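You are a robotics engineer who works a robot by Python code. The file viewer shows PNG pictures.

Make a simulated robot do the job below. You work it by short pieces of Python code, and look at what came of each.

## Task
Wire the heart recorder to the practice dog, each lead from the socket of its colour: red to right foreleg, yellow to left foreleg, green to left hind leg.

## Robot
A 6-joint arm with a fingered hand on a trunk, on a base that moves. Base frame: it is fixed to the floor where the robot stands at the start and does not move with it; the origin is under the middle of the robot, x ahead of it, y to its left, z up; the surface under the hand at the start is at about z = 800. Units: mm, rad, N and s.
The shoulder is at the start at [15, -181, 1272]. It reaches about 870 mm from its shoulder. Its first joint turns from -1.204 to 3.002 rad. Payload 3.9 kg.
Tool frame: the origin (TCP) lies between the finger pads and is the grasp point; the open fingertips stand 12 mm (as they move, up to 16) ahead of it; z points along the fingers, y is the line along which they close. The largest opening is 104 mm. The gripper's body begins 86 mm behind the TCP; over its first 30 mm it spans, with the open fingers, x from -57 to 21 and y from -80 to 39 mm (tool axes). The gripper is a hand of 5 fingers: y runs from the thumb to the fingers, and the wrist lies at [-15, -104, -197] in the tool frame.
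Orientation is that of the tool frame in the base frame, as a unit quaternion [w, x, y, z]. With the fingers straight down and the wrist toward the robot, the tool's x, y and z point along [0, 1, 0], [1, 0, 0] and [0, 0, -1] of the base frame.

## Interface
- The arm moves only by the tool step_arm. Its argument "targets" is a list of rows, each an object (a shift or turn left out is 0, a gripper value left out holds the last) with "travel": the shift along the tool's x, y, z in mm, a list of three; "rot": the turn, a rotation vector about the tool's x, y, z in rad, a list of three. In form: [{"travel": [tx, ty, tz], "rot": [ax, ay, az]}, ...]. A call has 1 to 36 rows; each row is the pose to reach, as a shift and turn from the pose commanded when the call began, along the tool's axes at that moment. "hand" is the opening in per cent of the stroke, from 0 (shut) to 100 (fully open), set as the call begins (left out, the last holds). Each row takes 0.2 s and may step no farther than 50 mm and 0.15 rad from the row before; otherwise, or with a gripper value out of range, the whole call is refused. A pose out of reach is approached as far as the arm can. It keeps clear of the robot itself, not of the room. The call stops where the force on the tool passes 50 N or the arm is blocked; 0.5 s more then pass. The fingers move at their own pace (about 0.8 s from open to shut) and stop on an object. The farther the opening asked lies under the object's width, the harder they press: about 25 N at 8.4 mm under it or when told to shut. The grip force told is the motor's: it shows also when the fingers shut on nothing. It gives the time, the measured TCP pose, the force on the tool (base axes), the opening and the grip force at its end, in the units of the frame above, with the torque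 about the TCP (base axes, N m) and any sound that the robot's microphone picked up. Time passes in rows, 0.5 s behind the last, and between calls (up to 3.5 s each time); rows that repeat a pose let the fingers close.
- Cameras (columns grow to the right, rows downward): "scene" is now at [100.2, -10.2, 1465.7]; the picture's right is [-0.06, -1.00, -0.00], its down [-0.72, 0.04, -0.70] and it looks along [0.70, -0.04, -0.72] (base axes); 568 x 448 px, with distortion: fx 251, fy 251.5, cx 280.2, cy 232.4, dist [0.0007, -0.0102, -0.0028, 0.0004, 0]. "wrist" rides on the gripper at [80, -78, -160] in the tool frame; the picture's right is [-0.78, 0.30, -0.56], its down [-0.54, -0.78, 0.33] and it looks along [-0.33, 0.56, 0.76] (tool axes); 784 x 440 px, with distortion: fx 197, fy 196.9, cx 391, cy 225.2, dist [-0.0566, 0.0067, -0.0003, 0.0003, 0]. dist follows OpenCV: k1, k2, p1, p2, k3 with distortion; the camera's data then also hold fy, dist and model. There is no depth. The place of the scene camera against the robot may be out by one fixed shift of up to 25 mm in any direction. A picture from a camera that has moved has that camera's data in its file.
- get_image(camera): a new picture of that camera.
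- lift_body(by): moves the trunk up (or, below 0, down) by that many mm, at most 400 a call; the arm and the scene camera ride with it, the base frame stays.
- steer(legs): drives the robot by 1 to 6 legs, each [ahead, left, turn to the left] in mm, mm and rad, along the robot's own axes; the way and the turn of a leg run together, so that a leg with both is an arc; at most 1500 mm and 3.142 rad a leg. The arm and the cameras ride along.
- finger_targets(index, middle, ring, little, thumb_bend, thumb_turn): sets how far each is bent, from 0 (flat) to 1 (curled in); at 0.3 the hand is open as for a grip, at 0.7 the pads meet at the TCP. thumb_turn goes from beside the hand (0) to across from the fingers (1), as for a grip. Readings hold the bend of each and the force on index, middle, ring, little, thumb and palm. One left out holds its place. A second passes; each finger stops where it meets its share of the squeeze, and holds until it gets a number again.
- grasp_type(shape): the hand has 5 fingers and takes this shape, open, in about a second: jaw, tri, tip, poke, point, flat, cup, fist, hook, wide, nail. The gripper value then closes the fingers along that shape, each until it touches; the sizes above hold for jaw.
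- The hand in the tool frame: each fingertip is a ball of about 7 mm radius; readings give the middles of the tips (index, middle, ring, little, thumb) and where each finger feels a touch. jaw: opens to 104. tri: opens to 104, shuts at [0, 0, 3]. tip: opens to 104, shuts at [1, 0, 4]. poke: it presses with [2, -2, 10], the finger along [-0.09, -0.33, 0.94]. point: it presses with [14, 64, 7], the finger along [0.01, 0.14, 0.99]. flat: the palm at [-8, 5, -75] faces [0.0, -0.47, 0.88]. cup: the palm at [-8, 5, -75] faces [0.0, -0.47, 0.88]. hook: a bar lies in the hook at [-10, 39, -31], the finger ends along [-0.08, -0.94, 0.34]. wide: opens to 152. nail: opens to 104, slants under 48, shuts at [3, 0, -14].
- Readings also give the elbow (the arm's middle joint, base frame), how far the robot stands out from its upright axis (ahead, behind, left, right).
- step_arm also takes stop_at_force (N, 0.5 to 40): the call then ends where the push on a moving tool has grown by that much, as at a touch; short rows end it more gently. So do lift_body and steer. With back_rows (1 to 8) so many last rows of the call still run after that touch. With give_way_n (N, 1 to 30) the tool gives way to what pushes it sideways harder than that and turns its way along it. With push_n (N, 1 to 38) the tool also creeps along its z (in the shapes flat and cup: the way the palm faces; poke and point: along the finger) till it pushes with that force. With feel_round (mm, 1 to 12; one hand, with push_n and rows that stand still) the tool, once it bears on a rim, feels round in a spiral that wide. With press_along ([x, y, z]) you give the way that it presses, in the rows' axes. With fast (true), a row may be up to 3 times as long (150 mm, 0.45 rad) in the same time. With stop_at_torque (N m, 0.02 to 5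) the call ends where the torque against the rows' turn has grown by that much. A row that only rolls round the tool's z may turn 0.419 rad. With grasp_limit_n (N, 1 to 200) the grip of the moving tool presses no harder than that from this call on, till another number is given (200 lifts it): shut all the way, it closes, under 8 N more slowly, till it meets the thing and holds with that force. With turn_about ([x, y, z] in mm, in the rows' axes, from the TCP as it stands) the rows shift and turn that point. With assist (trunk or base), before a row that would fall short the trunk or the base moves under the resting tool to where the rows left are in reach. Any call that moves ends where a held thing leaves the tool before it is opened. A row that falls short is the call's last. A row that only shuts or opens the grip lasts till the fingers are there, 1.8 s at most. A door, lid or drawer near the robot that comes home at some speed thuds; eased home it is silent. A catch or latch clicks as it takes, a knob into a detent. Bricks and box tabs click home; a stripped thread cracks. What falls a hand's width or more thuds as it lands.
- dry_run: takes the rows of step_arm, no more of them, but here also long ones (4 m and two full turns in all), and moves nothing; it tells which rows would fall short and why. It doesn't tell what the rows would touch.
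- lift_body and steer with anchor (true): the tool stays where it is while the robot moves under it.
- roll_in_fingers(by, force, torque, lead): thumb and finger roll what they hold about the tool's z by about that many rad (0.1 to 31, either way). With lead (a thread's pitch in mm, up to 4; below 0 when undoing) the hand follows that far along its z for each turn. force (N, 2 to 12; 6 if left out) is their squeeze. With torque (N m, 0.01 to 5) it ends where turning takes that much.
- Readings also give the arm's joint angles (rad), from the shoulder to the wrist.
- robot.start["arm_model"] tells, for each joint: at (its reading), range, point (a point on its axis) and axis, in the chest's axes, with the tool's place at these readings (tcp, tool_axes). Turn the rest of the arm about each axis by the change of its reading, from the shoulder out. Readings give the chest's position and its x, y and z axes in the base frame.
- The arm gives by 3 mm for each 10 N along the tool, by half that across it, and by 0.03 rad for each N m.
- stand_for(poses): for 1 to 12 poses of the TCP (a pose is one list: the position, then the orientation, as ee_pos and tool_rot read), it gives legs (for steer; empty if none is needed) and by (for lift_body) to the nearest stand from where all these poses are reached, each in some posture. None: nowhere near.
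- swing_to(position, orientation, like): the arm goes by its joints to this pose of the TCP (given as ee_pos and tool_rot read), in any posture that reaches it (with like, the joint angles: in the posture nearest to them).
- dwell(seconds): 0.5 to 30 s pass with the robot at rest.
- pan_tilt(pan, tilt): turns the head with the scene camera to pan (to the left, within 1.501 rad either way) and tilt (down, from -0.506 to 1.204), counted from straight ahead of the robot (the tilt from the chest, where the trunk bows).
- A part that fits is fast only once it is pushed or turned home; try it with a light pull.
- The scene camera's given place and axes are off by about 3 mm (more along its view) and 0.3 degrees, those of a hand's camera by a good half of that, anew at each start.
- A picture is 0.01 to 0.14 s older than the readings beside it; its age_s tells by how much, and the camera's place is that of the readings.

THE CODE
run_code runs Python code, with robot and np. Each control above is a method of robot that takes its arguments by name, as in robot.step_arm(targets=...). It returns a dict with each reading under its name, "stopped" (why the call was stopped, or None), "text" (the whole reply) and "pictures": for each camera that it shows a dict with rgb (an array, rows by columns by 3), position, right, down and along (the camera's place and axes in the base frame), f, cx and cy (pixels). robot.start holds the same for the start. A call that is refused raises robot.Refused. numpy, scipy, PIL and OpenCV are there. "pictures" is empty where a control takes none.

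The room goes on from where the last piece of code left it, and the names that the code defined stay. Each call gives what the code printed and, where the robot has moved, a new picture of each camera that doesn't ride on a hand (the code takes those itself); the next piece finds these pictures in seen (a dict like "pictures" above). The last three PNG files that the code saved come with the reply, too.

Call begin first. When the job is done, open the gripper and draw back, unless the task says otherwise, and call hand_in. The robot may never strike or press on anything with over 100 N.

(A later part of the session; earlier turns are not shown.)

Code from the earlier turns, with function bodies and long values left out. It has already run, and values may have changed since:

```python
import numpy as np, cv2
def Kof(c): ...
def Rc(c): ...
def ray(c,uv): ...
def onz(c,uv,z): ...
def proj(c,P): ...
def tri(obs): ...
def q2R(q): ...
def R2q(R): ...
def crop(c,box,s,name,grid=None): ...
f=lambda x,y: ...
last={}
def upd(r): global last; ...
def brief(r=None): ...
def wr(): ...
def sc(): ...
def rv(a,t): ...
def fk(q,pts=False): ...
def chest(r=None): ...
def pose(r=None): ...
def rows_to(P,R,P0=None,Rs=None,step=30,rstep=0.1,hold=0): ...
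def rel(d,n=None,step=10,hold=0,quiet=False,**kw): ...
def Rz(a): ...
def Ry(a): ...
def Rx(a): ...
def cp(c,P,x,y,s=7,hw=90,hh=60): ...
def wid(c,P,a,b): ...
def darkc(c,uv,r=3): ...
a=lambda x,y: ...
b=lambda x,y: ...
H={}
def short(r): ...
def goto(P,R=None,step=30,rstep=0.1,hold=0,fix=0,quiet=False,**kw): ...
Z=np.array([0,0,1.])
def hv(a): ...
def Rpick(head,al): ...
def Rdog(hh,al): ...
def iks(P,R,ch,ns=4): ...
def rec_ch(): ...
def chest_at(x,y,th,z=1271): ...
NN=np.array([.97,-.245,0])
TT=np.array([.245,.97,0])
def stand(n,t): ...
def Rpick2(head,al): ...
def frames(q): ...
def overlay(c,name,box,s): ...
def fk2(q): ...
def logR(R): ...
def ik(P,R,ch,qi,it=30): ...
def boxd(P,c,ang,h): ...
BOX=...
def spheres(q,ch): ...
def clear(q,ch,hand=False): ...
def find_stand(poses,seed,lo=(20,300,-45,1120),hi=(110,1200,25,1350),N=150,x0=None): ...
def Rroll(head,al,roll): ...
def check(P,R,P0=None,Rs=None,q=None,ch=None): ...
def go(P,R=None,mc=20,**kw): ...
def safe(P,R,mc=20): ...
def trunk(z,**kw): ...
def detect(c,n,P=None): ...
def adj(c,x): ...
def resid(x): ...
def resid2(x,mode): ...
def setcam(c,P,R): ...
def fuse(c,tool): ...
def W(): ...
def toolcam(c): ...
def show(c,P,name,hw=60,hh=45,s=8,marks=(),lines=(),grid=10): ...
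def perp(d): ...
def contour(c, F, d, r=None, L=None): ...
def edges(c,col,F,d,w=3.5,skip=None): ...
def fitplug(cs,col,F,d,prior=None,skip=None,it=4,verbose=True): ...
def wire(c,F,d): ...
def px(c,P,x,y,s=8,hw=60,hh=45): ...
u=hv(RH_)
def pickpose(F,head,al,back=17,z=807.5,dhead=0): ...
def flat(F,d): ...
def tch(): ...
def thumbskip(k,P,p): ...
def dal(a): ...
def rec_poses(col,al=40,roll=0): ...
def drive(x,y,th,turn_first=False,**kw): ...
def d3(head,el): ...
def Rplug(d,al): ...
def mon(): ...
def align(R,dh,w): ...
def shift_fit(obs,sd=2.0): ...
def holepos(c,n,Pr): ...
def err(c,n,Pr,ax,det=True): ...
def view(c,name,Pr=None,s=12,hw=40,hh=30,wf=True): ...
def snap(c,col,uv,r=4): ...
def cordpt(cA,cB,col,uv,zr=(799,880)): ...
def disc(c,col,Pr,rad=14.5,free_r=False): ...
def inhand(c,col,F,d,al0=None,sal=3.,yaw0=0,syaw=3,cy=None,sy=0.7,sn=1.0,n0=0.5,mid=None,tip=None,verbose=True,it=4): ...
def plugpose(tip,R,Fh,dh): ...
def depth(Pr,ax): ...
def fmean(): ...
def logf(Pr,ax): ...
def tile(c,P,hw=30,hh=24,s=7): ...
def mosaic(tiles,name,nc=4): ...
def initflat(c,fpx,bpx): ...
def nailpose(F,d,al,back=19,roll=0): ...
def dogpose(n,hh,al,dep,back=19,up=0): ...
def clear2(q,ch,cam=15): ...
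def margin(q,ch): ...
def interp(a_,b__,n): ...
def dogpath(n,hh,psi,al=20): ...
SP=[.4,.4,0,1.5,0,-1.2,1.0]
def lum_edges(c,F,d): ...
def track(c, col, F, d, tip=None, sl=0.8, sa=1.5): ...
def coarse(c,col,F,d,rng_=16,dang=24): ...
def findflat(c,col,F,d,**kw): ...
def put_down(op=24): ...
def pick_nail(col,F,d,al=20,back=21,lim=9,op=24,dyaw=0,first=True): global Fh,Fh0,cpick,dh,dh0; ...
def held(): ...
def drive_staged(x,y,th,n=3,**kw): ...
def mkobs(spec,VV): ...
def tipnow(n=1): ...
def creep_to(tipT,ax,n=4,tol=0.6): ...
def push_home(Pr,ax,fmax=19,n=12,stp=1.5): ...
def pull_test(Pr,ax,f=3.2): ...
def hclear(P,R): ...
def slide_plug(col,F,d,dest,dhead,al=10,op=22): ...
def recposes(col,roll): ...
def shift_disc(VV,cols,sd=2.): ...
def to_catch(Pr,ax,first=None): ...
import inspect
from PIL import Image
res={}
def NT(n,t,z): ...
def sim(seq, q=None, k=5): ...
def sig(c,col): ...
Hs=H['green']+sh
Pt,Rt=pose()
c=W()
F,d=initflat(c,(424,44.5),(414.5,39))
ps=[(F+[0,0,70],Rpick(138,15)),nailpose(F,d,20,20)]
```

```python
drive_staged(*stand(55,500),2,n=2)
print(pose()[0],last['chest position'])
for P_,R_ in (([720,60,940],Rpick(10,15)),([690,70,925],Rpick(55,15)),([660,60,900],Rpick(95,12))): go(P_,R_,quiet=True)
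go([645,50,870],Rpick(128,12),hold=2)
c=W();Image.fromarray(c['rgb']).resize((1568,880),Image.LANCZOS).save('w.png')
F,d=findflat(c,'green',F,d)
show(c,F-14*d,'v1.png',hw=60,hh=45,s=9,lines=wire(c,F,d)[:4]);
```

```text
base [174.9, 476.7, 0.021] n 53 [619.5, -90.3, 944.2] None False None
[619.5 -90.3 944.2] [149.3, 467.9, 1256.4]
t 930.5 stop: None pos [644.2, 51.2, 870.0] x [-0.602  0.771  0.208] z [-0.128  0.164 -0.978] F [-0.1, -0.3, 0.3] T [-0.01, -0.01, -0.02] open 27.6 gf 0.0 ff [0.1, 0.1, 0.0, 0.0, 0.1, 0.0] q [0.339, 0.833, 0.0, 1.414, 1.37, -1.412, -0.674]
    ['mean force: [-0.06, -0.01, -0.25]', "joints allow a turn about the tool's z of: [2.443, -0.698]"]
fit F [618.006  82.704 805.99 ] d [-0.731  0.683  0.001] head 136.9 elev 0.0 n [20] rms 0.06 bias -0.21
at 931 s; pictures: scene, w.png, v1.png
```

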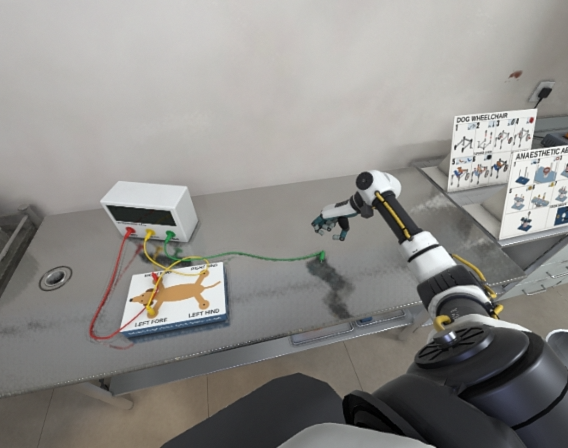

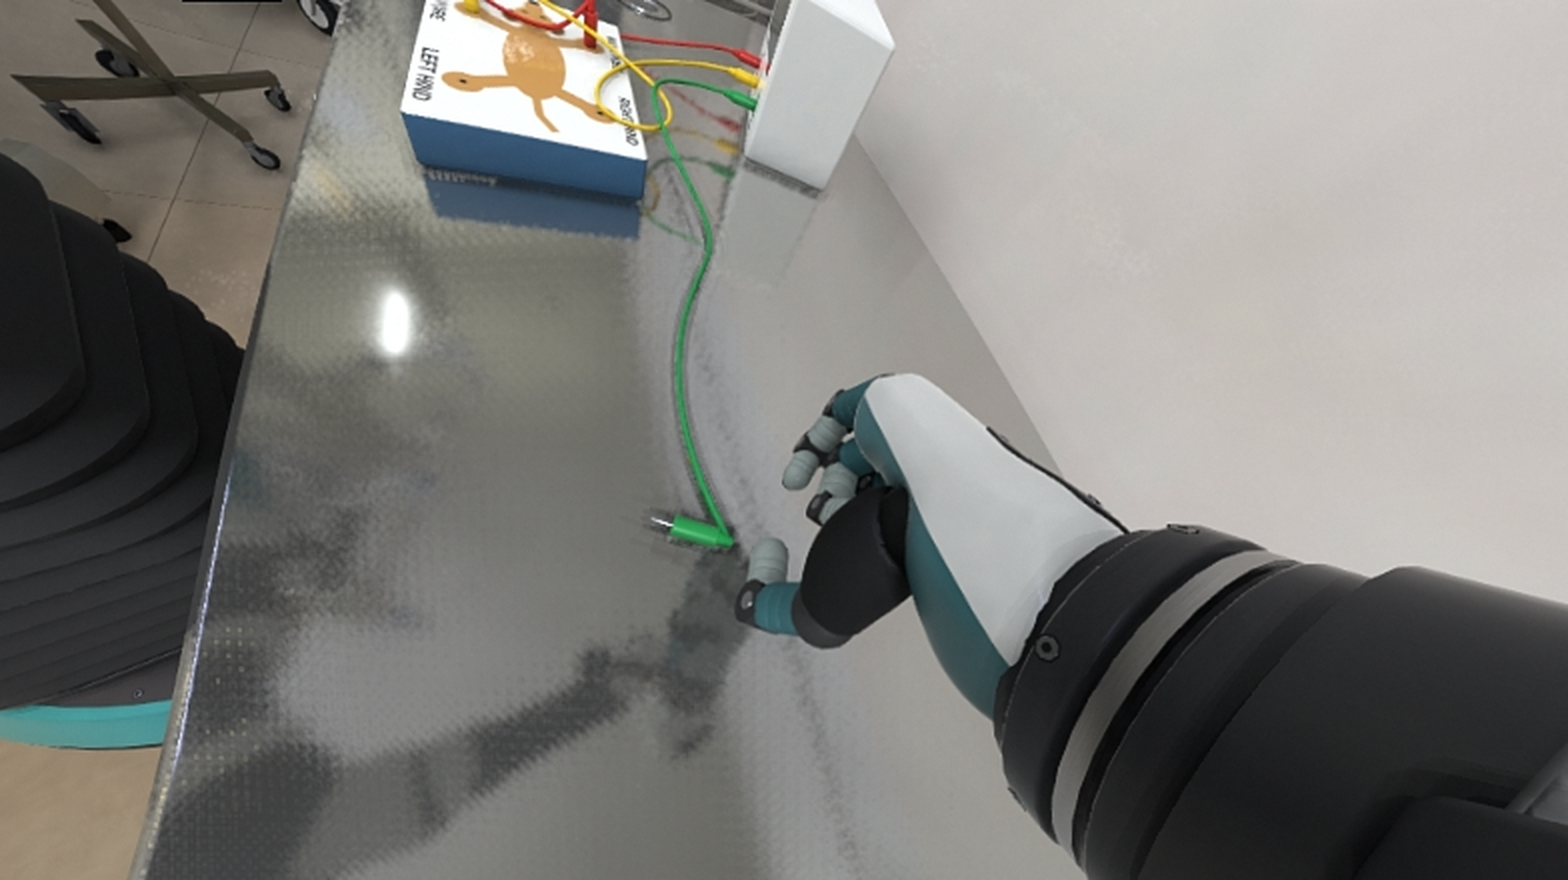

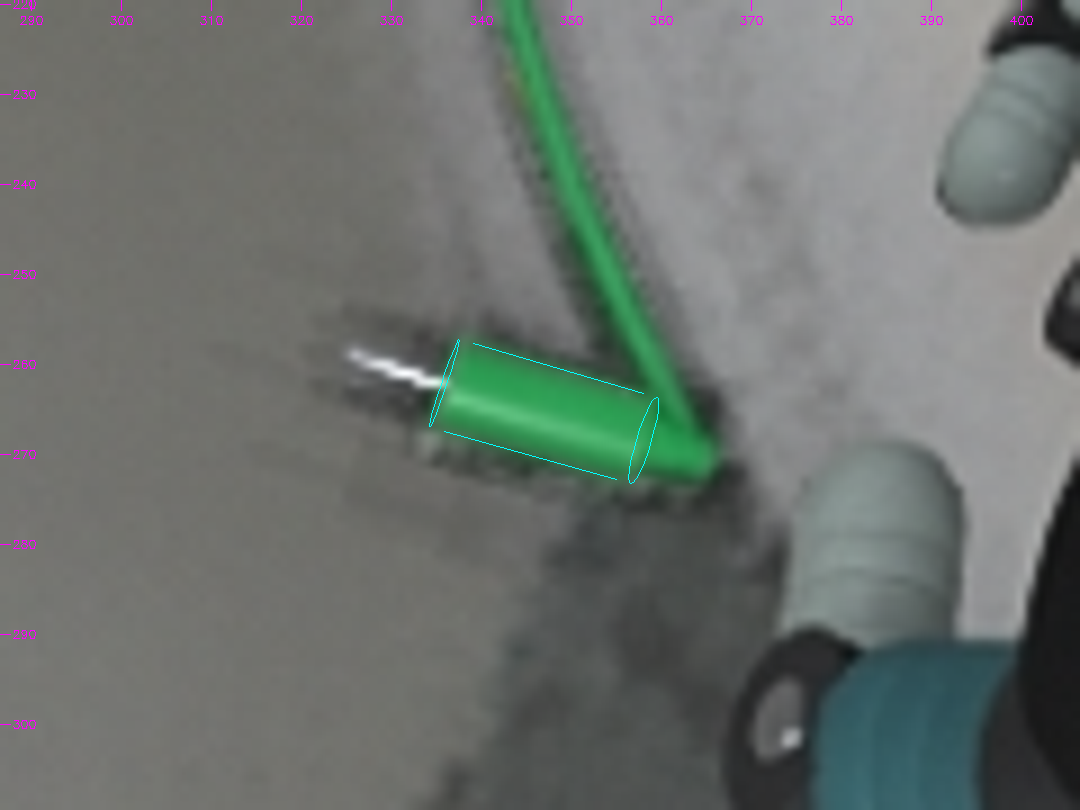

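```python
src=inspect.getsource(slide_plug).replace('def slide_plug(col,F,d,dest,dhead,al=10,op=22)','def slide_plug2(col,F,d,dest,dhead,al=10,op=22,back=15)').replace('back=15,z','back=back,z').replace('al,back=15);','al,back=back);')
exec(src)
dest=(575,185)
for P_,R_ in (pickpose(F,137,10,back=11,z=808.5),pickpose(np.r_[dest,806.],118,10,back=11),nailpose(np.r_[dest,806.],hv(128),20,20)):
    w_,e_,q_,dq_=check(P_,R_);print(w_,round(e_,4),q_.round(2),round(margin(q_,chest()),2))
```

```text
(79, 'table', 13) 0.0001 [ 0.3   0.73  0.    1.35  1.31 -1.42 -0.9 ] 1.98
(78, 'table', 13) 0.0001 [-0.1   0.68  0.    1.93  0.99 -1.13 -0.23] 1.07
(52, 'table', 13) 0.0 [ 0.08  0.66  0.    1.65  1.28 -1.31 -0.52] 1.3
at 931 s; pictures: none, as the robot has not moved
```

```python
F,d=slide_plug2('green',F,d,dest,118,back=11,op=21)
c=W();F,d=findflat(c,'green',F,d);show(c,F-14*d,'v1.png',hw=70,hh=50,s=8,lines=wire(c,F,d)[:4]);
```

```text
fit F [618.357  81.518 805.982] d [-0.726  0.688 -0.   ] head 136.5 elev -0.0 n [12] rms 0.08 bias -0.29
t 943.0 open 10.5 gf 6.0 ff 4.0 4.3 I [0.7, 11.1, 3.8] [1.4, 6.3, 4.9] T [-0.3, -10.7, 3.5] [-0.6, -5.7, 3.9] 
t 947.3 open 10.5 gf 5.9 ff 4.0 4.2 I [0.7, 11.1, 3.8] [1.0, 6.1, 5.5] T [0.2, -10.9, 1.9] [-0.1, -4.8, 3.6] 
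down [580.7, 175.6, 812.2] stopped in row 7: the force on
fit F [574.654 186.406 805.984] d [-0.436  0.9    0.001] head 115.8 elev 0.0 n [15] rms 0.09 bias -0.30
at 953 s; pictures: scene, v0.png, v1.png
```

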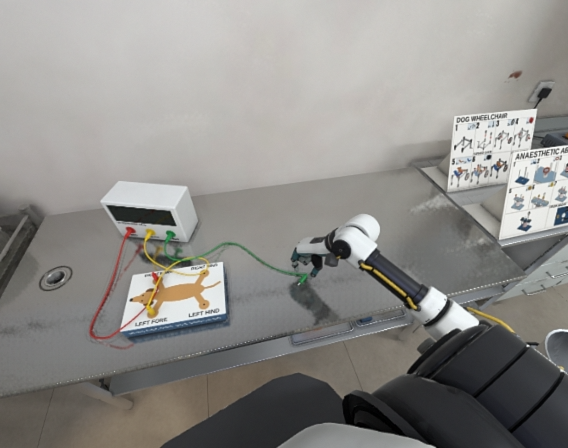

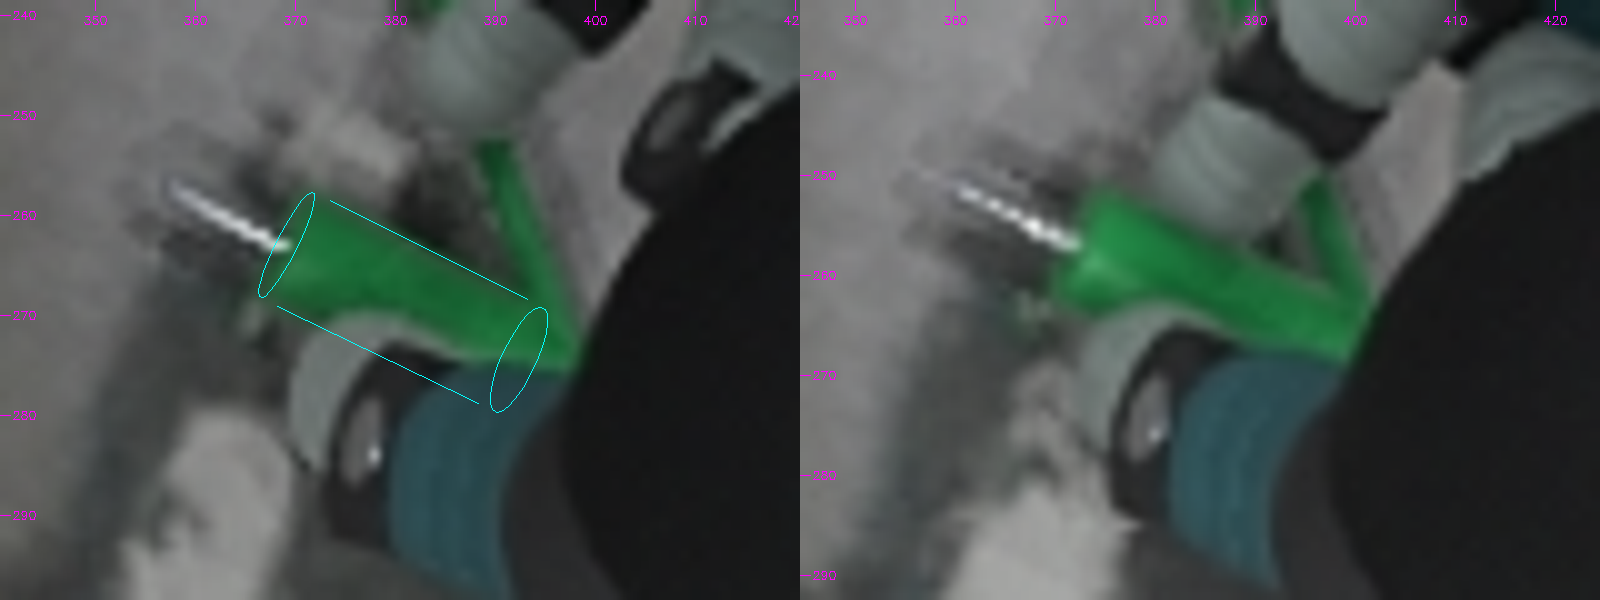

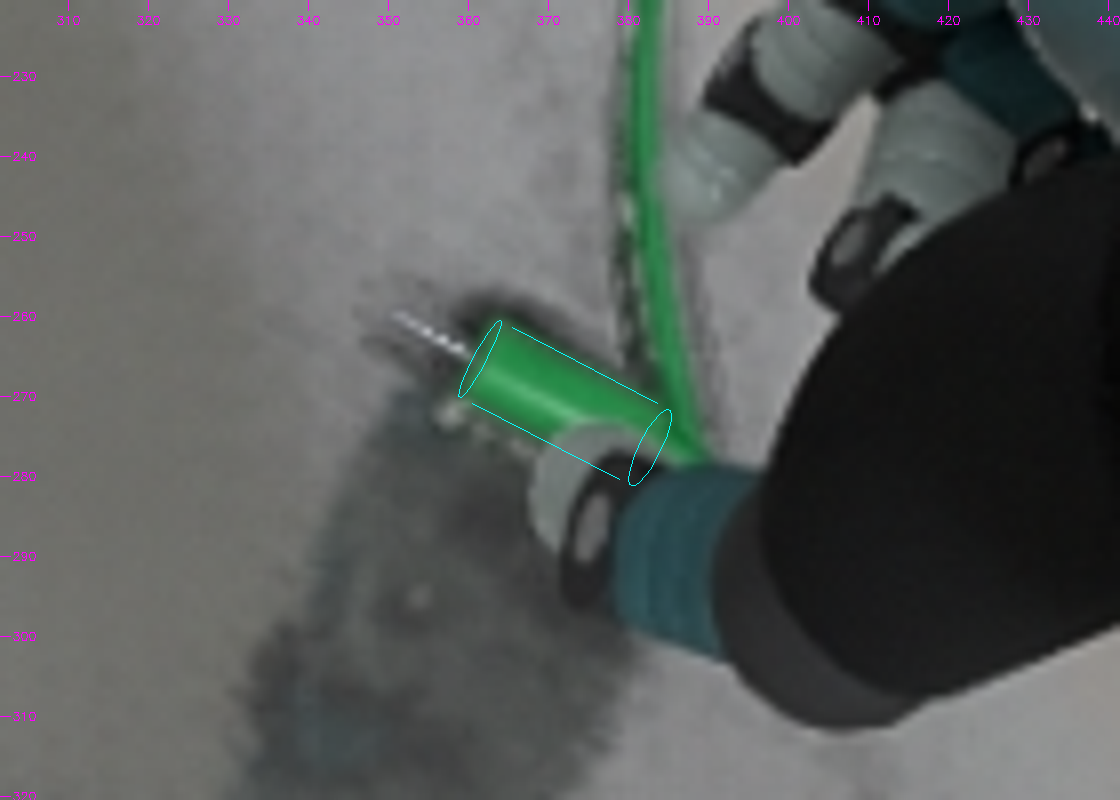

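```python
cA=c;Image.fromarray(c['rgb']).resize((1568,880),Image.LANCZOS).save('w.png')
rel([0,0,15],quiet=True);go(pose()[0]+[25,-55,5],Rpick(125,10),quiet=True,hold=2);cB=W()
e1,e2=d,hv(np.degrees(np.arctan2(d[1],d[0]))-90)
for uv in [(385.5,267),(383.5,255),(382.3,243),(382.5,225),(385,205)]:
    try:
        p,a_,b_=cordpt(cA,cB,'green',np.array(uv,float),zr=(799,850));print(uv,p.round(1),a_,b_,'back %.1f right %.1f'%((F-p)@e1,(p-F)@e2))
    except Exception as e: print(uv,e)
show(cB,F-14*d,'v1.png',hw=70,hh=50,s=8,lines=wire(cB,F,d)[:4]);
rear=F-38*d
for h in (145,155,165):
    Fn=rear+38*hv(h)
    for P_,R_ in (pickpose(Fn,h,10,back=11),nailpose(Fn,hv(h+3),20,20)):
        w_,e_,q_,dq_=check(P_,R_);print(h,w_,round(e_,4),q_.round(2),round(margin(q_,chest()),2))
```

```text
(385.5, 267) [598.9 167.  803. ] 66 6.8 back 28.0 right 13.4
(383.5, 255) [607.3 179.7 802.4] 65 5.8 back 20.3 right 26.5
(382.3, 243) [617.  192.9 800.6] 61 3.1 back 12.6 right 41.0
(382.5, 225) [634.6 211.7 801.2] 56 4.3 back 3.3 right 65.0
(385, 205) [660.1 233.1 800.9] 51 3.2 back -4.9 right 97.3
145 (78, 'table', 13) 0.0 [ 0.05  0.7   0.    1.77  1.28 -1.4  -0.75] 1.61
145 (52, 'table', 13) 0.0001 [ 0.23  0.61  0.    1.49  1.32 -1.6  -0.85] 1.3
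155 (78, 'table', 13) 0.0 [ 0.13  0.67  0.    1.69  1.31 -1.54 -0.92] 1.76
155 (52, 'table', 13) 0.0001 [ 0.32  0.56  0.    1.4   1.27 -1.75 -1.01] 0.91
165 (78, 'table', 13) 0.0 [ 0.2   0.64  0.    1.61  1.31 -1.69 -1.09] 1.17
165 (52, 'table', 13) 0.0001 [ 0.4   0.51  0.    1.31  1.2  -1.89 -1.18] 0.37
at 955 s; pictures: scene, w.png, v1.png
```

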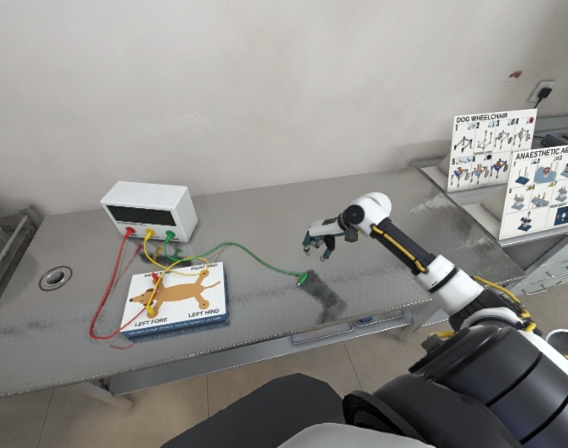

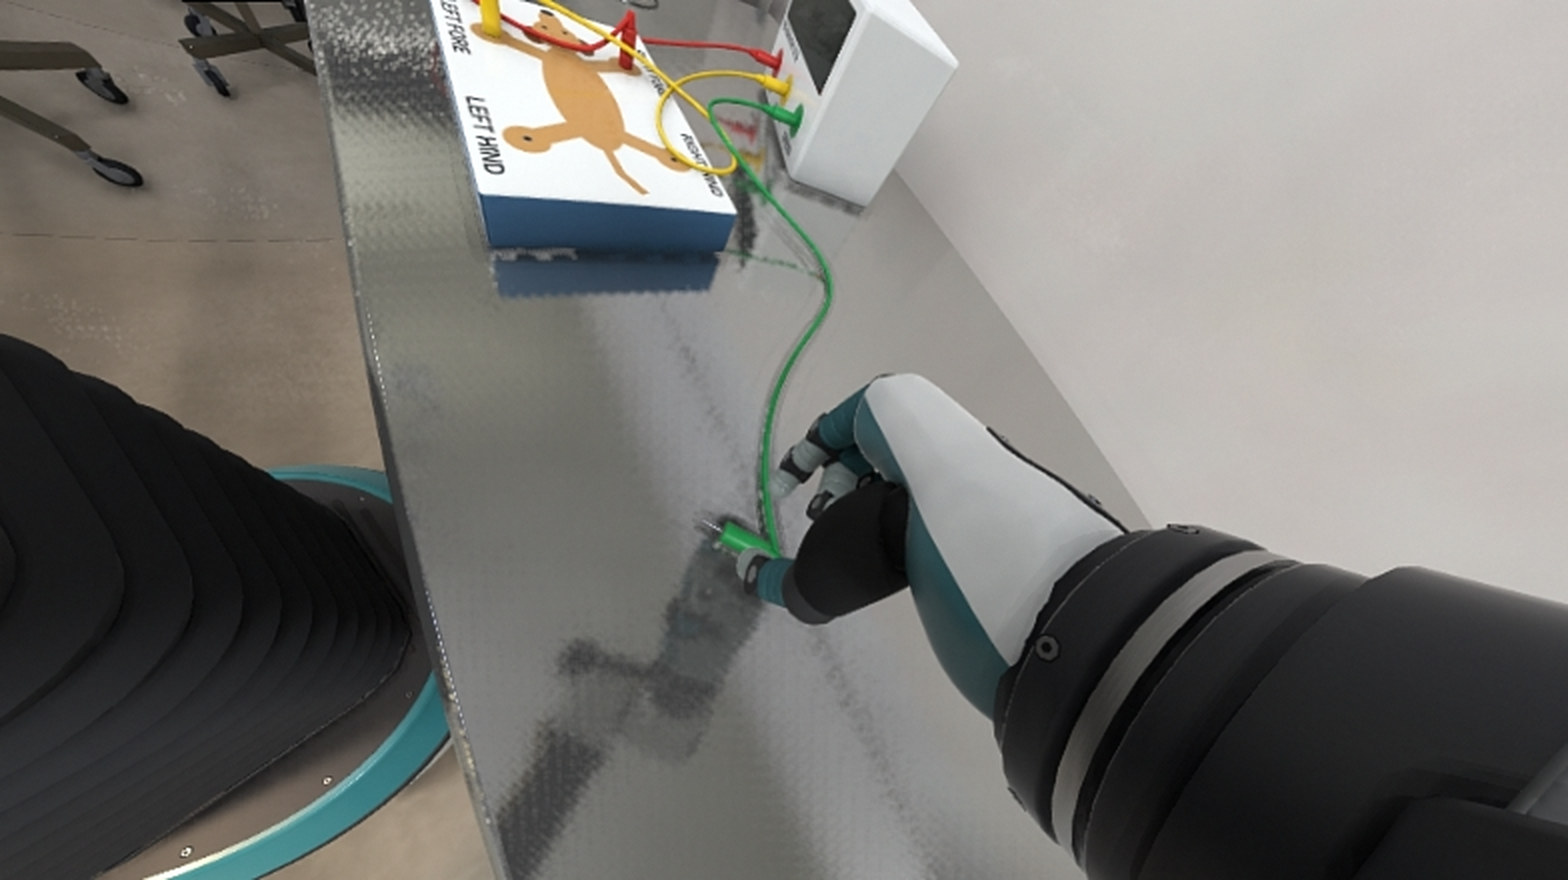

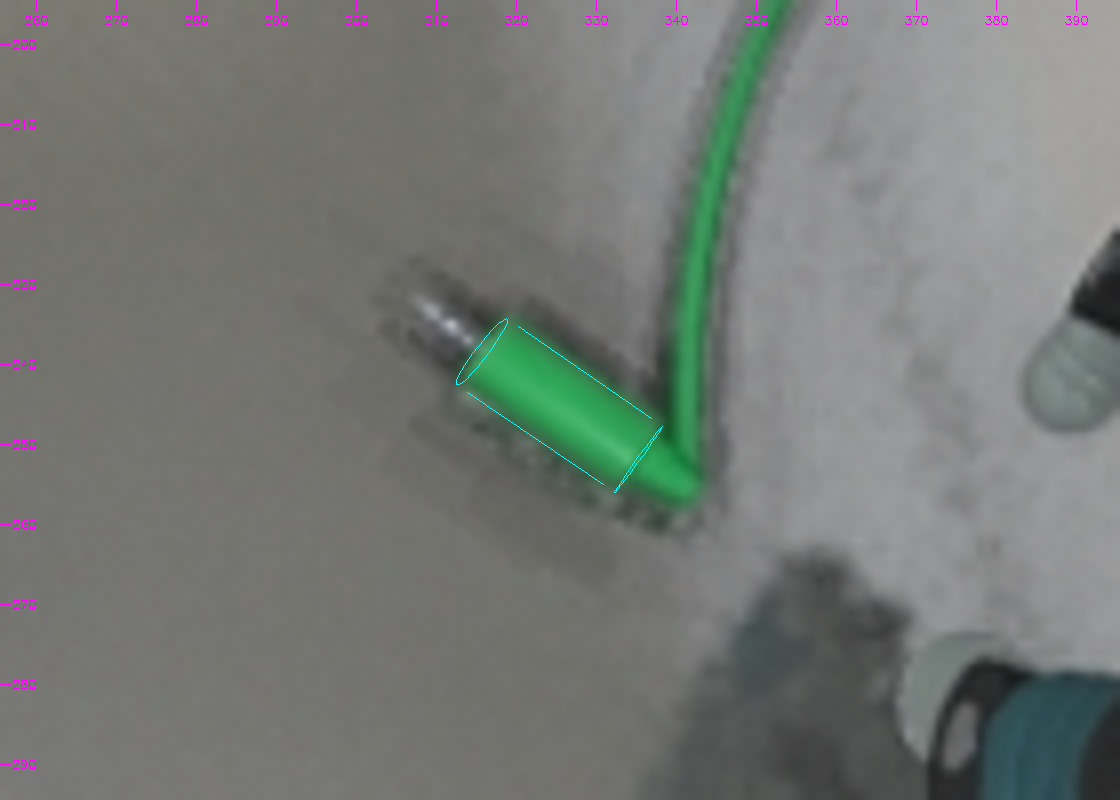

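```python
Fn=rear+38*hv(150)
F,d=slide_plug2('green',F,d,Fn[:2],150,back=12,op=22)
c=W();F,d=findflat(c,'green',F,d);show(c,F-14*d,'v1.png',hw=70,hh=50,s=8,lines=wire(c,F,d)[:4]);
```

```text
fit F [576.008 185.564 805.98 ] d [-0.43   0.903  0.   ] head 115.4 elev 0.0 n [14] rms 0.10 bias -0.38
t 966.8 open 7.7 gf 5.6 ff 4.7 5.8 I [1.2, 8.7, 4.3] [1.4, 5.2, 5.0] T [-0.5, -13.0, 2.5] [-0.2, -8.3, 4.5] 
t 969.8 open 7.5 gf 6.2 ff 4.7 4.8 I [0.8, 9.8, 4.1] [0.7, 5.0, 4.9] T [-0.5, -13.0, 2.5] [-0.6, -7.0, 4.1] 
down [569.5, 166.9, 812.7] stopped in row 6: the force on
fit F [557.416 171.85  805.984] d [-0.891  0.454  0.   ] head 153.0 elev 0.0 n [17] rms 0.30 bias -0.46
at 976 s; pictures: scene, v0.png, v1.png
```

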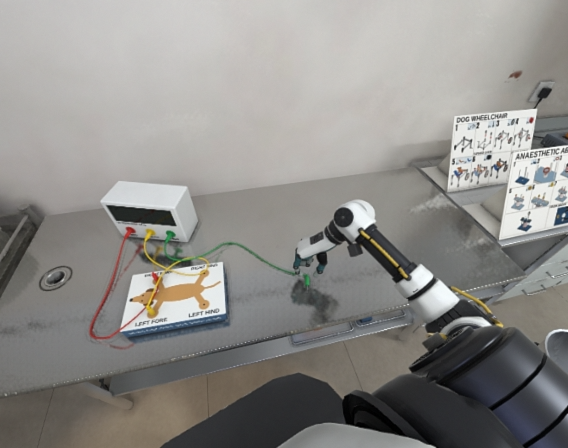

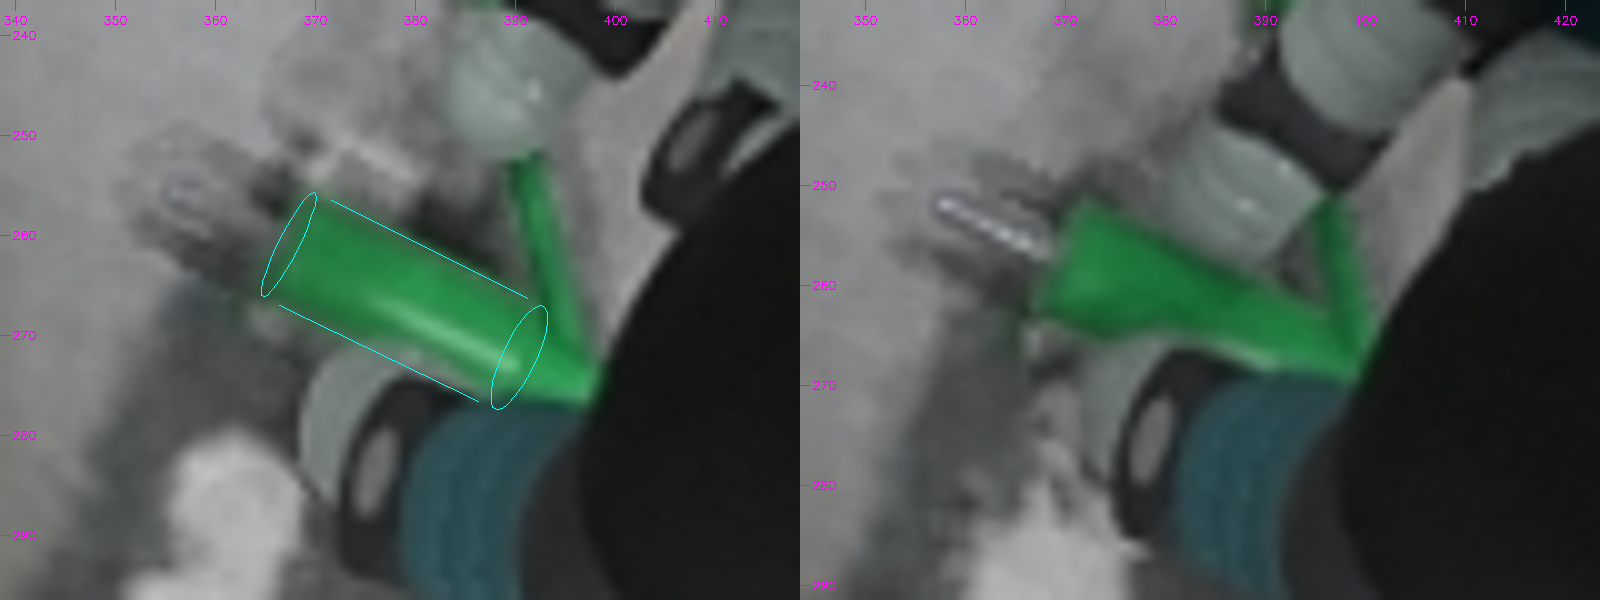

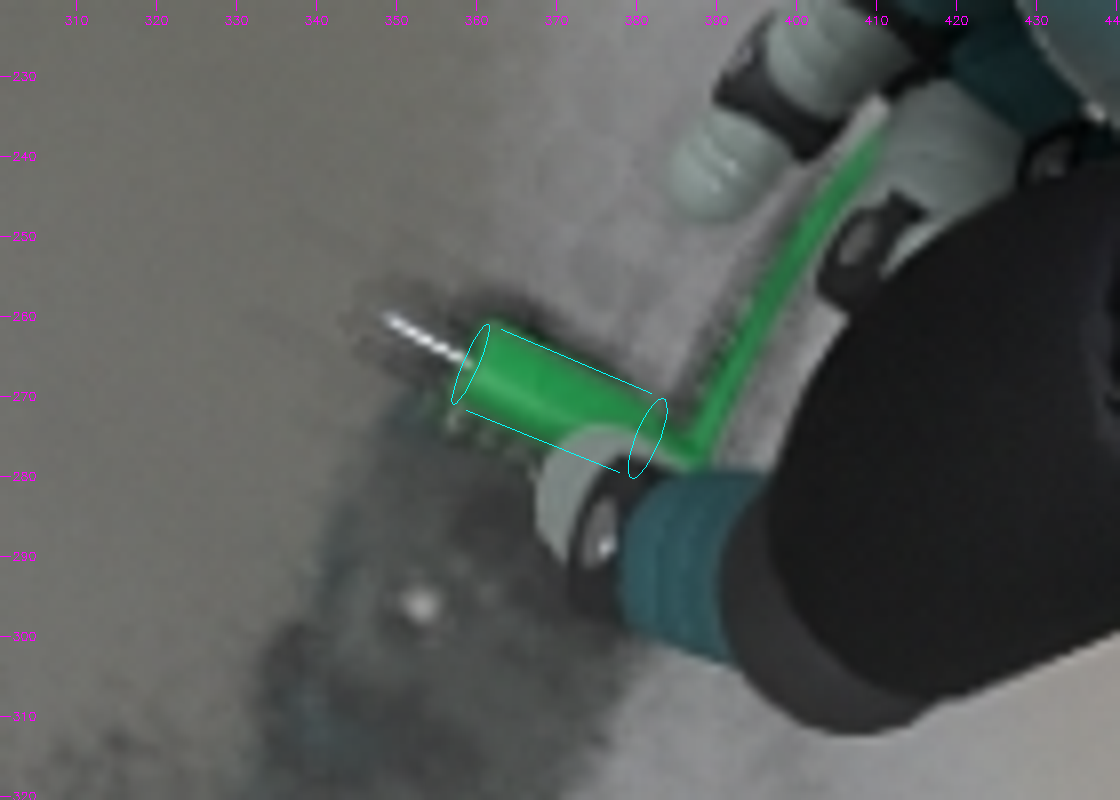

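```python
d=hv(150)
c=pick_nail('green',F,d,dyaw=3,back=20.5,op=24)
```

```text
fit F [557.353 173.227 805.979] d [-0.855  0.518 -0.001] head 148.8 elev -0.0 n [19] rms 0.07 bias -0.28
fit F [557.03  173.568 805.977] d [-0.855  0.518  0.   ] head 148.8 elev 0.0 n [19] rms 0.07 bias -0.31
t 989.4 open 6.9 gf 4.6 ff 6.3 7.3 I [4.3, 7.7, -14.2] [2.8, 3.6, -12.9] T [2.8, -13.5, -15.9] [2.8, -8.4, -13.9] 
t 990.3 open 5.4 gf 8.9 ff 10.3 11.4 I [4.0, 7.9, -13.5] [2.5, 3.6, -13.5] T [3.1, -12.7, -15.3] [3.2, -8.4, -13.9] 
tip centres above plug axis 1.9
fit F [555.111 170.752 805.972] d [-0.926  0.378  0.   ] head 157.8 elev 0.0 n [13] rms 0.37 bias -0.51
in hand [21.777 -4.06  -5.695] alpha 20.1 yaw -6.0
t 991.3 open 6.8 gf 3.9 ff 4.3 4.3 I [4.0, 7.9, -13.5] [3.1, 2.2, -13.7] T [2.1, -14.7, -14.8] [2.1, -9.3, -13.9] 
track F [21.236 -4.807 -5.442] alpha 19.0 yaw -3.6 tip moved [-0.4 -0.1  0. ] pts 17
at 991 s; pictures: scene, v0.png
```

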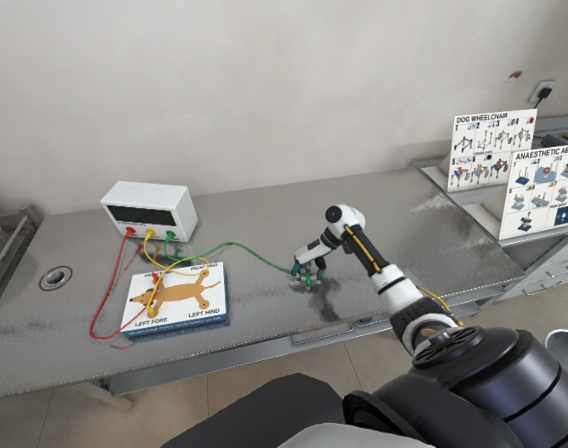

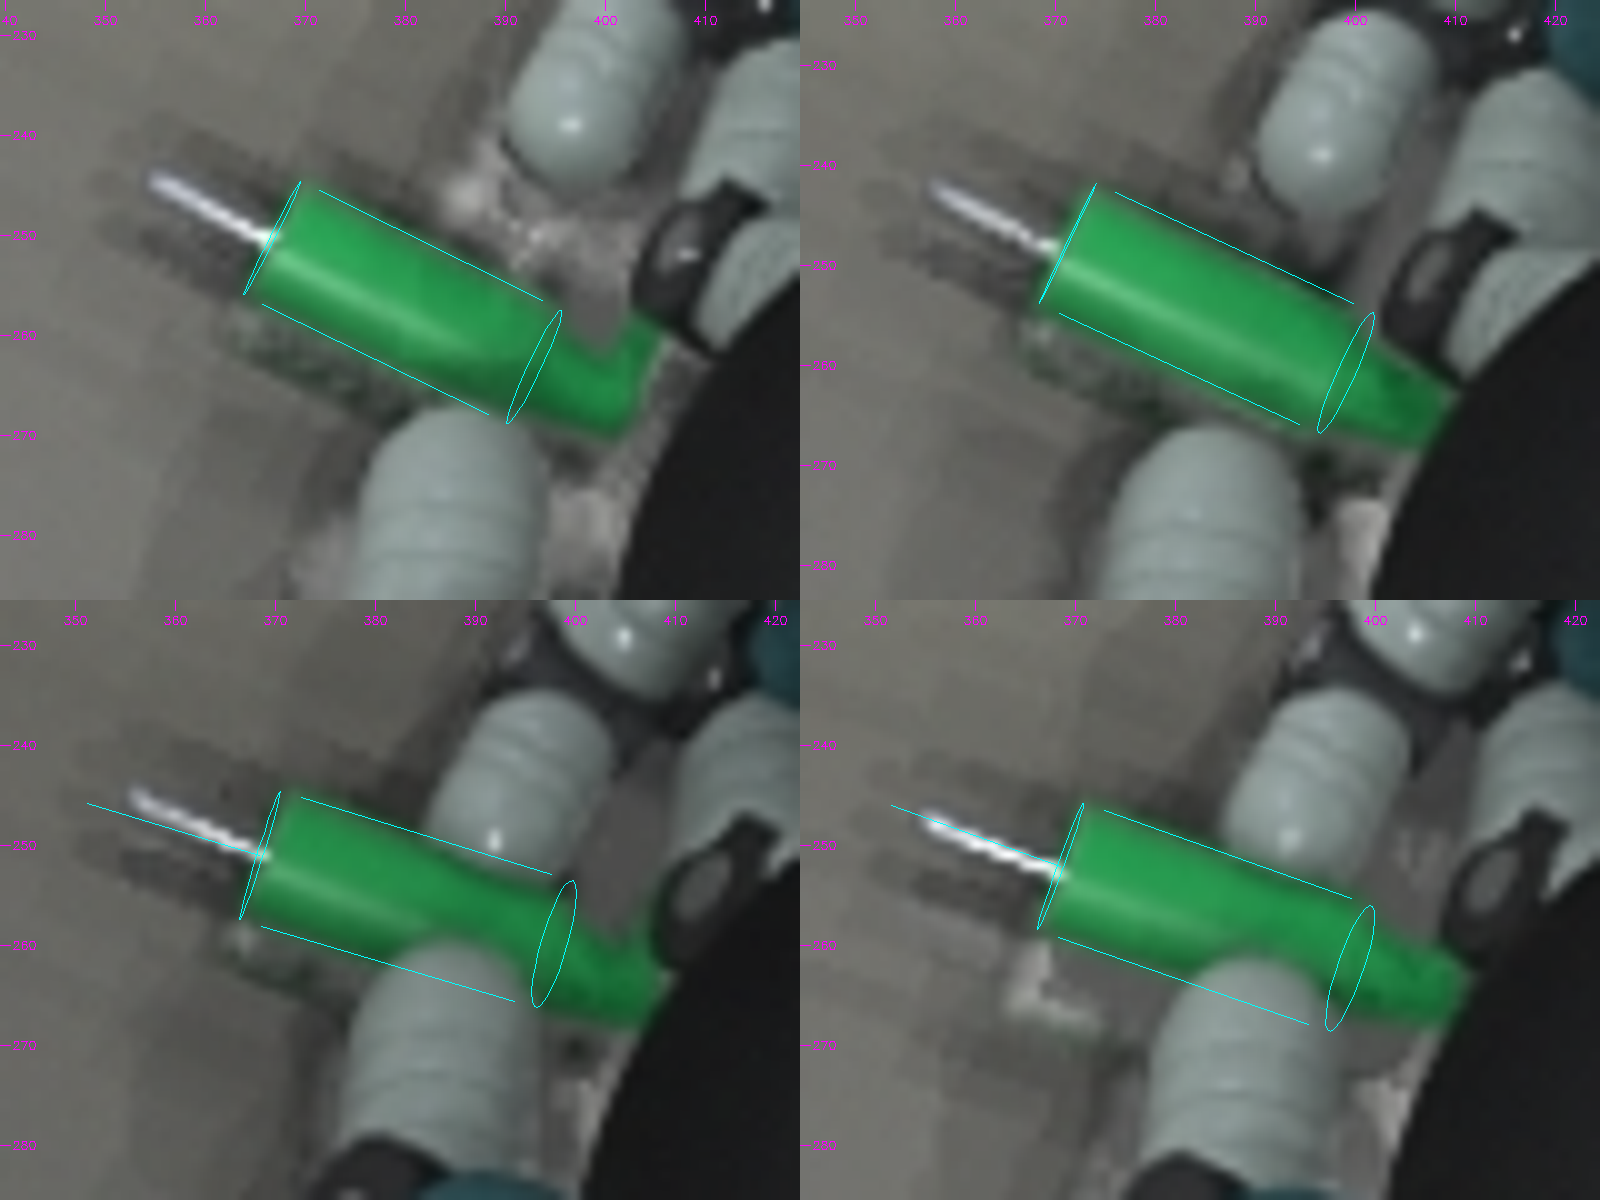

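```python
Pt,Rt=cpick['tool'];Ff=onz(cpick,(368.7,250.9),806);Tp=onz(cpick,(355.6,245.3),806);print(np.linalg.norm(Tp-Ff));df=(Tp-Ff)/np.linalg.norm(Tp-Ff)
tc=toolcam(cpick);th=proj(tc,cpick['tips'][4])[0];ix=proj(tc,cpick['tips'][0])[0]
Ff,df=fitplug([cpick],'green',Ff,df,prior=flat,skip=lambda k,P,p:np.linalg.norm(p-th)<13 or np.linalg.norm(p-ix)<11)
Fh0,dh0=Rt.T@(Ff-Pt),Rt.T@df;print('in hand',Fh0,'alpha %.1f yaw %.1f'%(np.degrees(np.arctan2(dh0[2],dh0[0])),np.degrees(np.arcsin(dh0[1]))))
t1=show(cpick,Ff-14*df,'v0.png',hw=40,hh=30,s=10,lines=wire(cpick,Ff,df))
rel([0,0,35],step=8,quiet=True,hold=2);mon();held()
c=W();Fh,dh=track(c,'green',Fh0,dh0);tc=toolcam(c);t2=show(tc,Fh0-14*dh0,'v0.png',hw=40,hh=30,s=10,lines=wire(tc,Fh,dh));mosaic([t1,t2],'v0.png',2)
Pn,Rn=pose();x_=last['robot x, y, heading'];b0=(x_[0]*NN[0]+x_[1]*NN[1],x_[0]*TT[0]+x_[1]*TT[1],np.degrees(x_[2]))
C1=np.array([610,230,875.]);C2=np.array([630,340,898.]);C3=H['LH']+[25,-25,55];Pd,Rd=dogpose('LH',152,20,8,back=21)
seq=[(*b0,1256,Pn,Rn),(*b0,1280,Pn,Rn),(50,600,-6,1280,Pn,Rn),(50,600,-6,1280,C1,Rpick(100,20)),(47,780,-15,1280,C1,Rpick(100,20)),(47,780,-15,1280,C2,Rpick(80,20)),(46,880,-21,1280,C2,Rpick(80,20)),(46,880,-21,1280,C3,Rpick(80,20)),(45,1010,-27,1280,C3,Rpick(80,20))]
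q=sim(seq);sim([seq[-1],(45,1010,-27,1280,Pd+30*Z,Rd),(45,1010,-27,1280,Pd,Rd)],q,k=10);
```

```text
12.757962369491992
fit F [555.338 171.397 805.974] d [-0.887  0.463  0.   ] head 152.4 elev 0.0 n [10] rms 0.09 bias -0.36
in hand [21.875 -3.385 -5.656] alpha 20.1 yaw -0.7
t 992.8 open 6.8 gf 4.0 ff 4.3 4.2 I [4.0, 7.9, -13.5] [3.0, 2.6, -13.2] T [2.1, -14.7, -14.8] [2.2, -8.5, -13.7] 
track F [21.285 -4.818 -5.088] alpha 21.2 yaw -2.9 tip moved [-0.7 -2.   0.8] pts 17
(np.float64(52.86149999999999), np.float64(505.2495), np.float64(1.2032113697747289), 1280) [572. 165. 836.] m 1.24 e 0.0008 [ 0.24  0.64  1.5   1.36 -1.67 -0.88] (95, 'table', 13)
(50, 600, -6, 1280) [572. 165. 836.] m 0.60 e 0.0004 [ 0.49  0.58  1.15  1.25 -1.83 -1.16] (95, 'table', 13)
(50, 600, -6, 1280) [610. 230. 875.] m 0.60 e 0.0006 [ 0.07  0.64  1.85  1.04 -1.21 -0.01] (134, 'table', 13)
(47, 780, -15, 1280) [610. 230. 875.] m 1.34 e 0.0006 [ 0.43  0.7   1.27  1.27 -1.38 -0.52] (134, 'table', 13)
(47, 780, -15, 1280) [630. 340. 898.] m 1.33 e 0.0004 [ 0.16  0.54  1.85  0.83 -1.27  0.19] (153, 'dog', 13)
(46, 880, -21, 1280) [630. 340. 898.] m 1.33 e 0.0002 [ 0.36  0.57  1.55  0.99 -1.3  -0.08] (153, 'dog', 13)
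(46, 880, -21, 1280) [640. 437. 898.] m 1.31 e 0.0000 [ 0.25  0.38  1.81  0.75 -1.38  0.07] (117, 'dog', 13)
(45, 1010, -27, 1280) [640. 437. 898.] m 1.31 e 0.0001 [ 0.5   0.48  1.4   0.95 -1.38 -0.23] (117, 'dog', 13)
(45, 1010, -27, 1280) [627. 457. 898.] m 1.33 e 0.0009 [-0.01  0.66  1.75  1.62 -0.67 -2.35] (77, 'table', 14)
(45, 1010, -27, 1280) [627. 457. 868.] m 1.33 e 0.0009 [ 0.01  0.61  1.65  1.67 -0.69 -2.48] (56, 'dog', 13)
at 993 s; pictures: scene, v0.png
```

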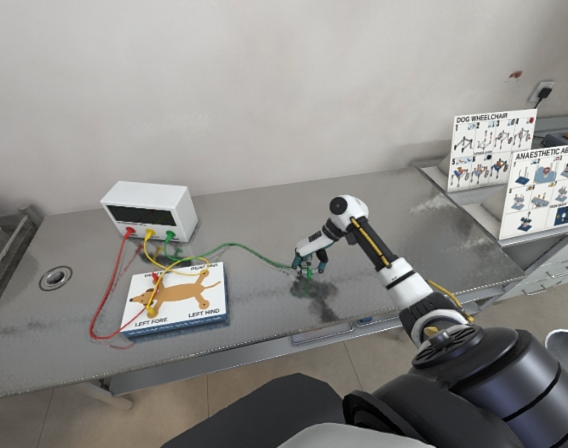

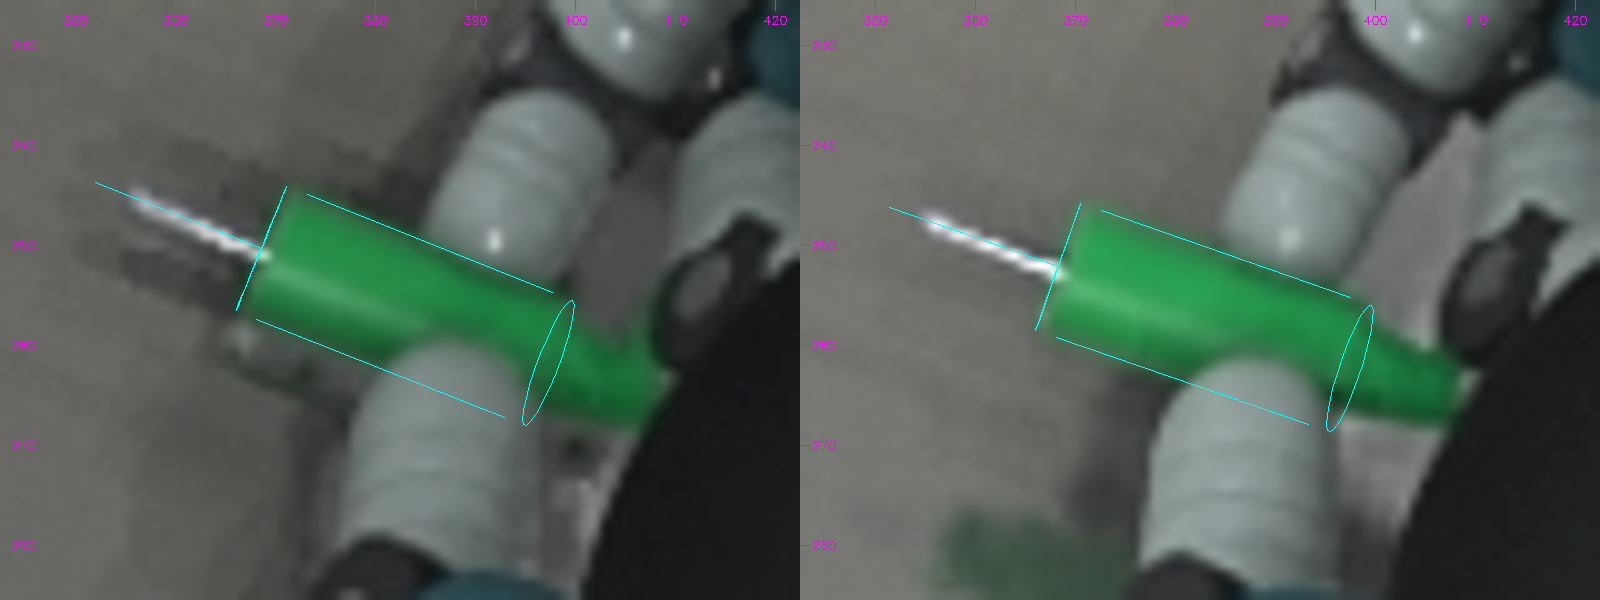

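```python
C1=np.array([590,250,875.]);C2=np.array([615,350,898.])
seq=[(*b0,1256,Pn,Rn),(*b0,1280,Pn,Rn),(50,580,-5,1280,Pn,Rn),(50,580,-5,1280,C1,Rpick(125,20)),(47,760,-14,1280,C1,Rpick(125,20)),(47,760,-14,1280,C2,Rpick(105,20)),(46,870,-21,1280,C2,Rpick(105,20)),(46,870,-21,1280,C3,Rpick(90,20)),(45,1010,-27,1280,C3,Rpick(90,20))]
q=sim(seq);sim([seq[-1],(45,1010,-27,1280,Pd+30*Z,Rd)],q,k=10);
trunk(1280,anchor=True);drive_staged(*stand(50,580),-5,n=1,anchor=True);mon();held()
go(C1,Rpick(125,20),step=10,rstep=0.06,quiet=True);mon();held()
drive_staged(*stand(47,760),-14,n=2,anchor=True);mon();held()
go(C2,Rpick(105,20),step=10,rstep=0.06,quiet=True,hold=2);mon();held()
c=W();Image.fromarray(c['rgb']).resize((1568,880),Image.LANCZOS).save('w.png');Fh,dh=track(c,'green',Fh0,dh0)
```

```text
(np.float64(52.86149999999999), np.float64(505.2495), np.float64(1.2032113697747289), 1280) [572. 165. 836.] m 1.24 e 0.0008 [ 0.24  0.64  1.5   1.36 -1.67 -0.88] (95, 'table', 13)
(50, 580, -5, 1280) [572. 165. 836.] m 0.69 e 0.0004 [ 0.44  0.58  1.23  1.27 -1.81 -1.09] (95, 'table', 13)
(50, 580, -5, 1280) [590. 250. 875.] m 0.69 e 0.0001 [ 0.17  0.59  1.79  1.22 -1.47 -0.38] (134, 'table', 13)
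(47, 760, -14, 1280) [590. 250. 875.] m 1.24 e 0.0004 [ 0.51  0.64  1.2   1.29 -1.67 -0.85] (134, 'table', 13)
(47, 760, -14, 1280) [615. 350. 898.] m 1.24 e 0.0004 [ 0.23  0.57  1.77  1.11 -1.43 -0.21] (156, 'dog', 13)
(46, 870, -21, 1280) [615. 350. 898.] m 1.60 e 0.0001 [ 0.5   0.55  1.38  1.17 -1.55 -0.52] (156, 'dog', 13)
(46, 870, -21, 1280) [640. 437. 898.] m 1.30 e 0.0001 [ 0.3   0.38  1.75  0.86 -1.45 -0.09] (118, 'dog', 13)
(45, 1010, -27, 1280) [640. 437. 898.] m 1.30 e 0.0001 [ 0.59  0.47  1.26  1.02 -1.47 -0.43] (118, 'dog', 13)
(45, 1010, -27, 1280) [627. 457. 898.] m 1.34 e 0.0008 [-0.01  0.66  1.75  1.62 -0.67 -2.35] (77, 'table', 14)
chest [148.8, 467.6, 1277.6] [571.9, 165.5, 835.6] None False
base [189.7, 545.0, -0.089] n 50 [571.8, 165.1, 835.6] None False None
t 997.2 open 6.8 gf 3.5 ff 4.2 4.2 I [4.0, 7.9, -13.5] [3.0, 4.0, -13.7] T [2.1, -14.7, -14.8] [1.9, -9.1, -14.5] 
t 999.8 open 6.8 gf 4.1 ff 4.0 4.1 I [4.0, 7.9, -13.5] [2.6, 2.9, -12.7] T [2.1, -14.7, -14.8] [1.9, -9.3, -14.3] 
base [231.4, 725.9, -0.243] n 47 [590.2, 248.0, 873.1] None False None
t 1006.1 open 6.7 gf 4.1 ff 3.9 3.9 I [4.0, 7.9, -13.5] [3.2, 2.1, -13.4] T [2.1, -14.7, -14.8] [2.1, -8.9, -14.4] 
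t 1008.8 open 6.7 gf 4.1 ff 3.9 3.8 I [4.0, 7.9, -13.5] [3.2, 2.8, -13.0] T [2.1, -14.7, -14.8] [2.1, -8.8, -14.3] 
track F [21.339 -5.177 -4.876] alpha 21.4 yaw -3.3 tip moved [-0.7 -2.4  1.1] pts 17
at 1009 s; pictures: scene, w.png
```

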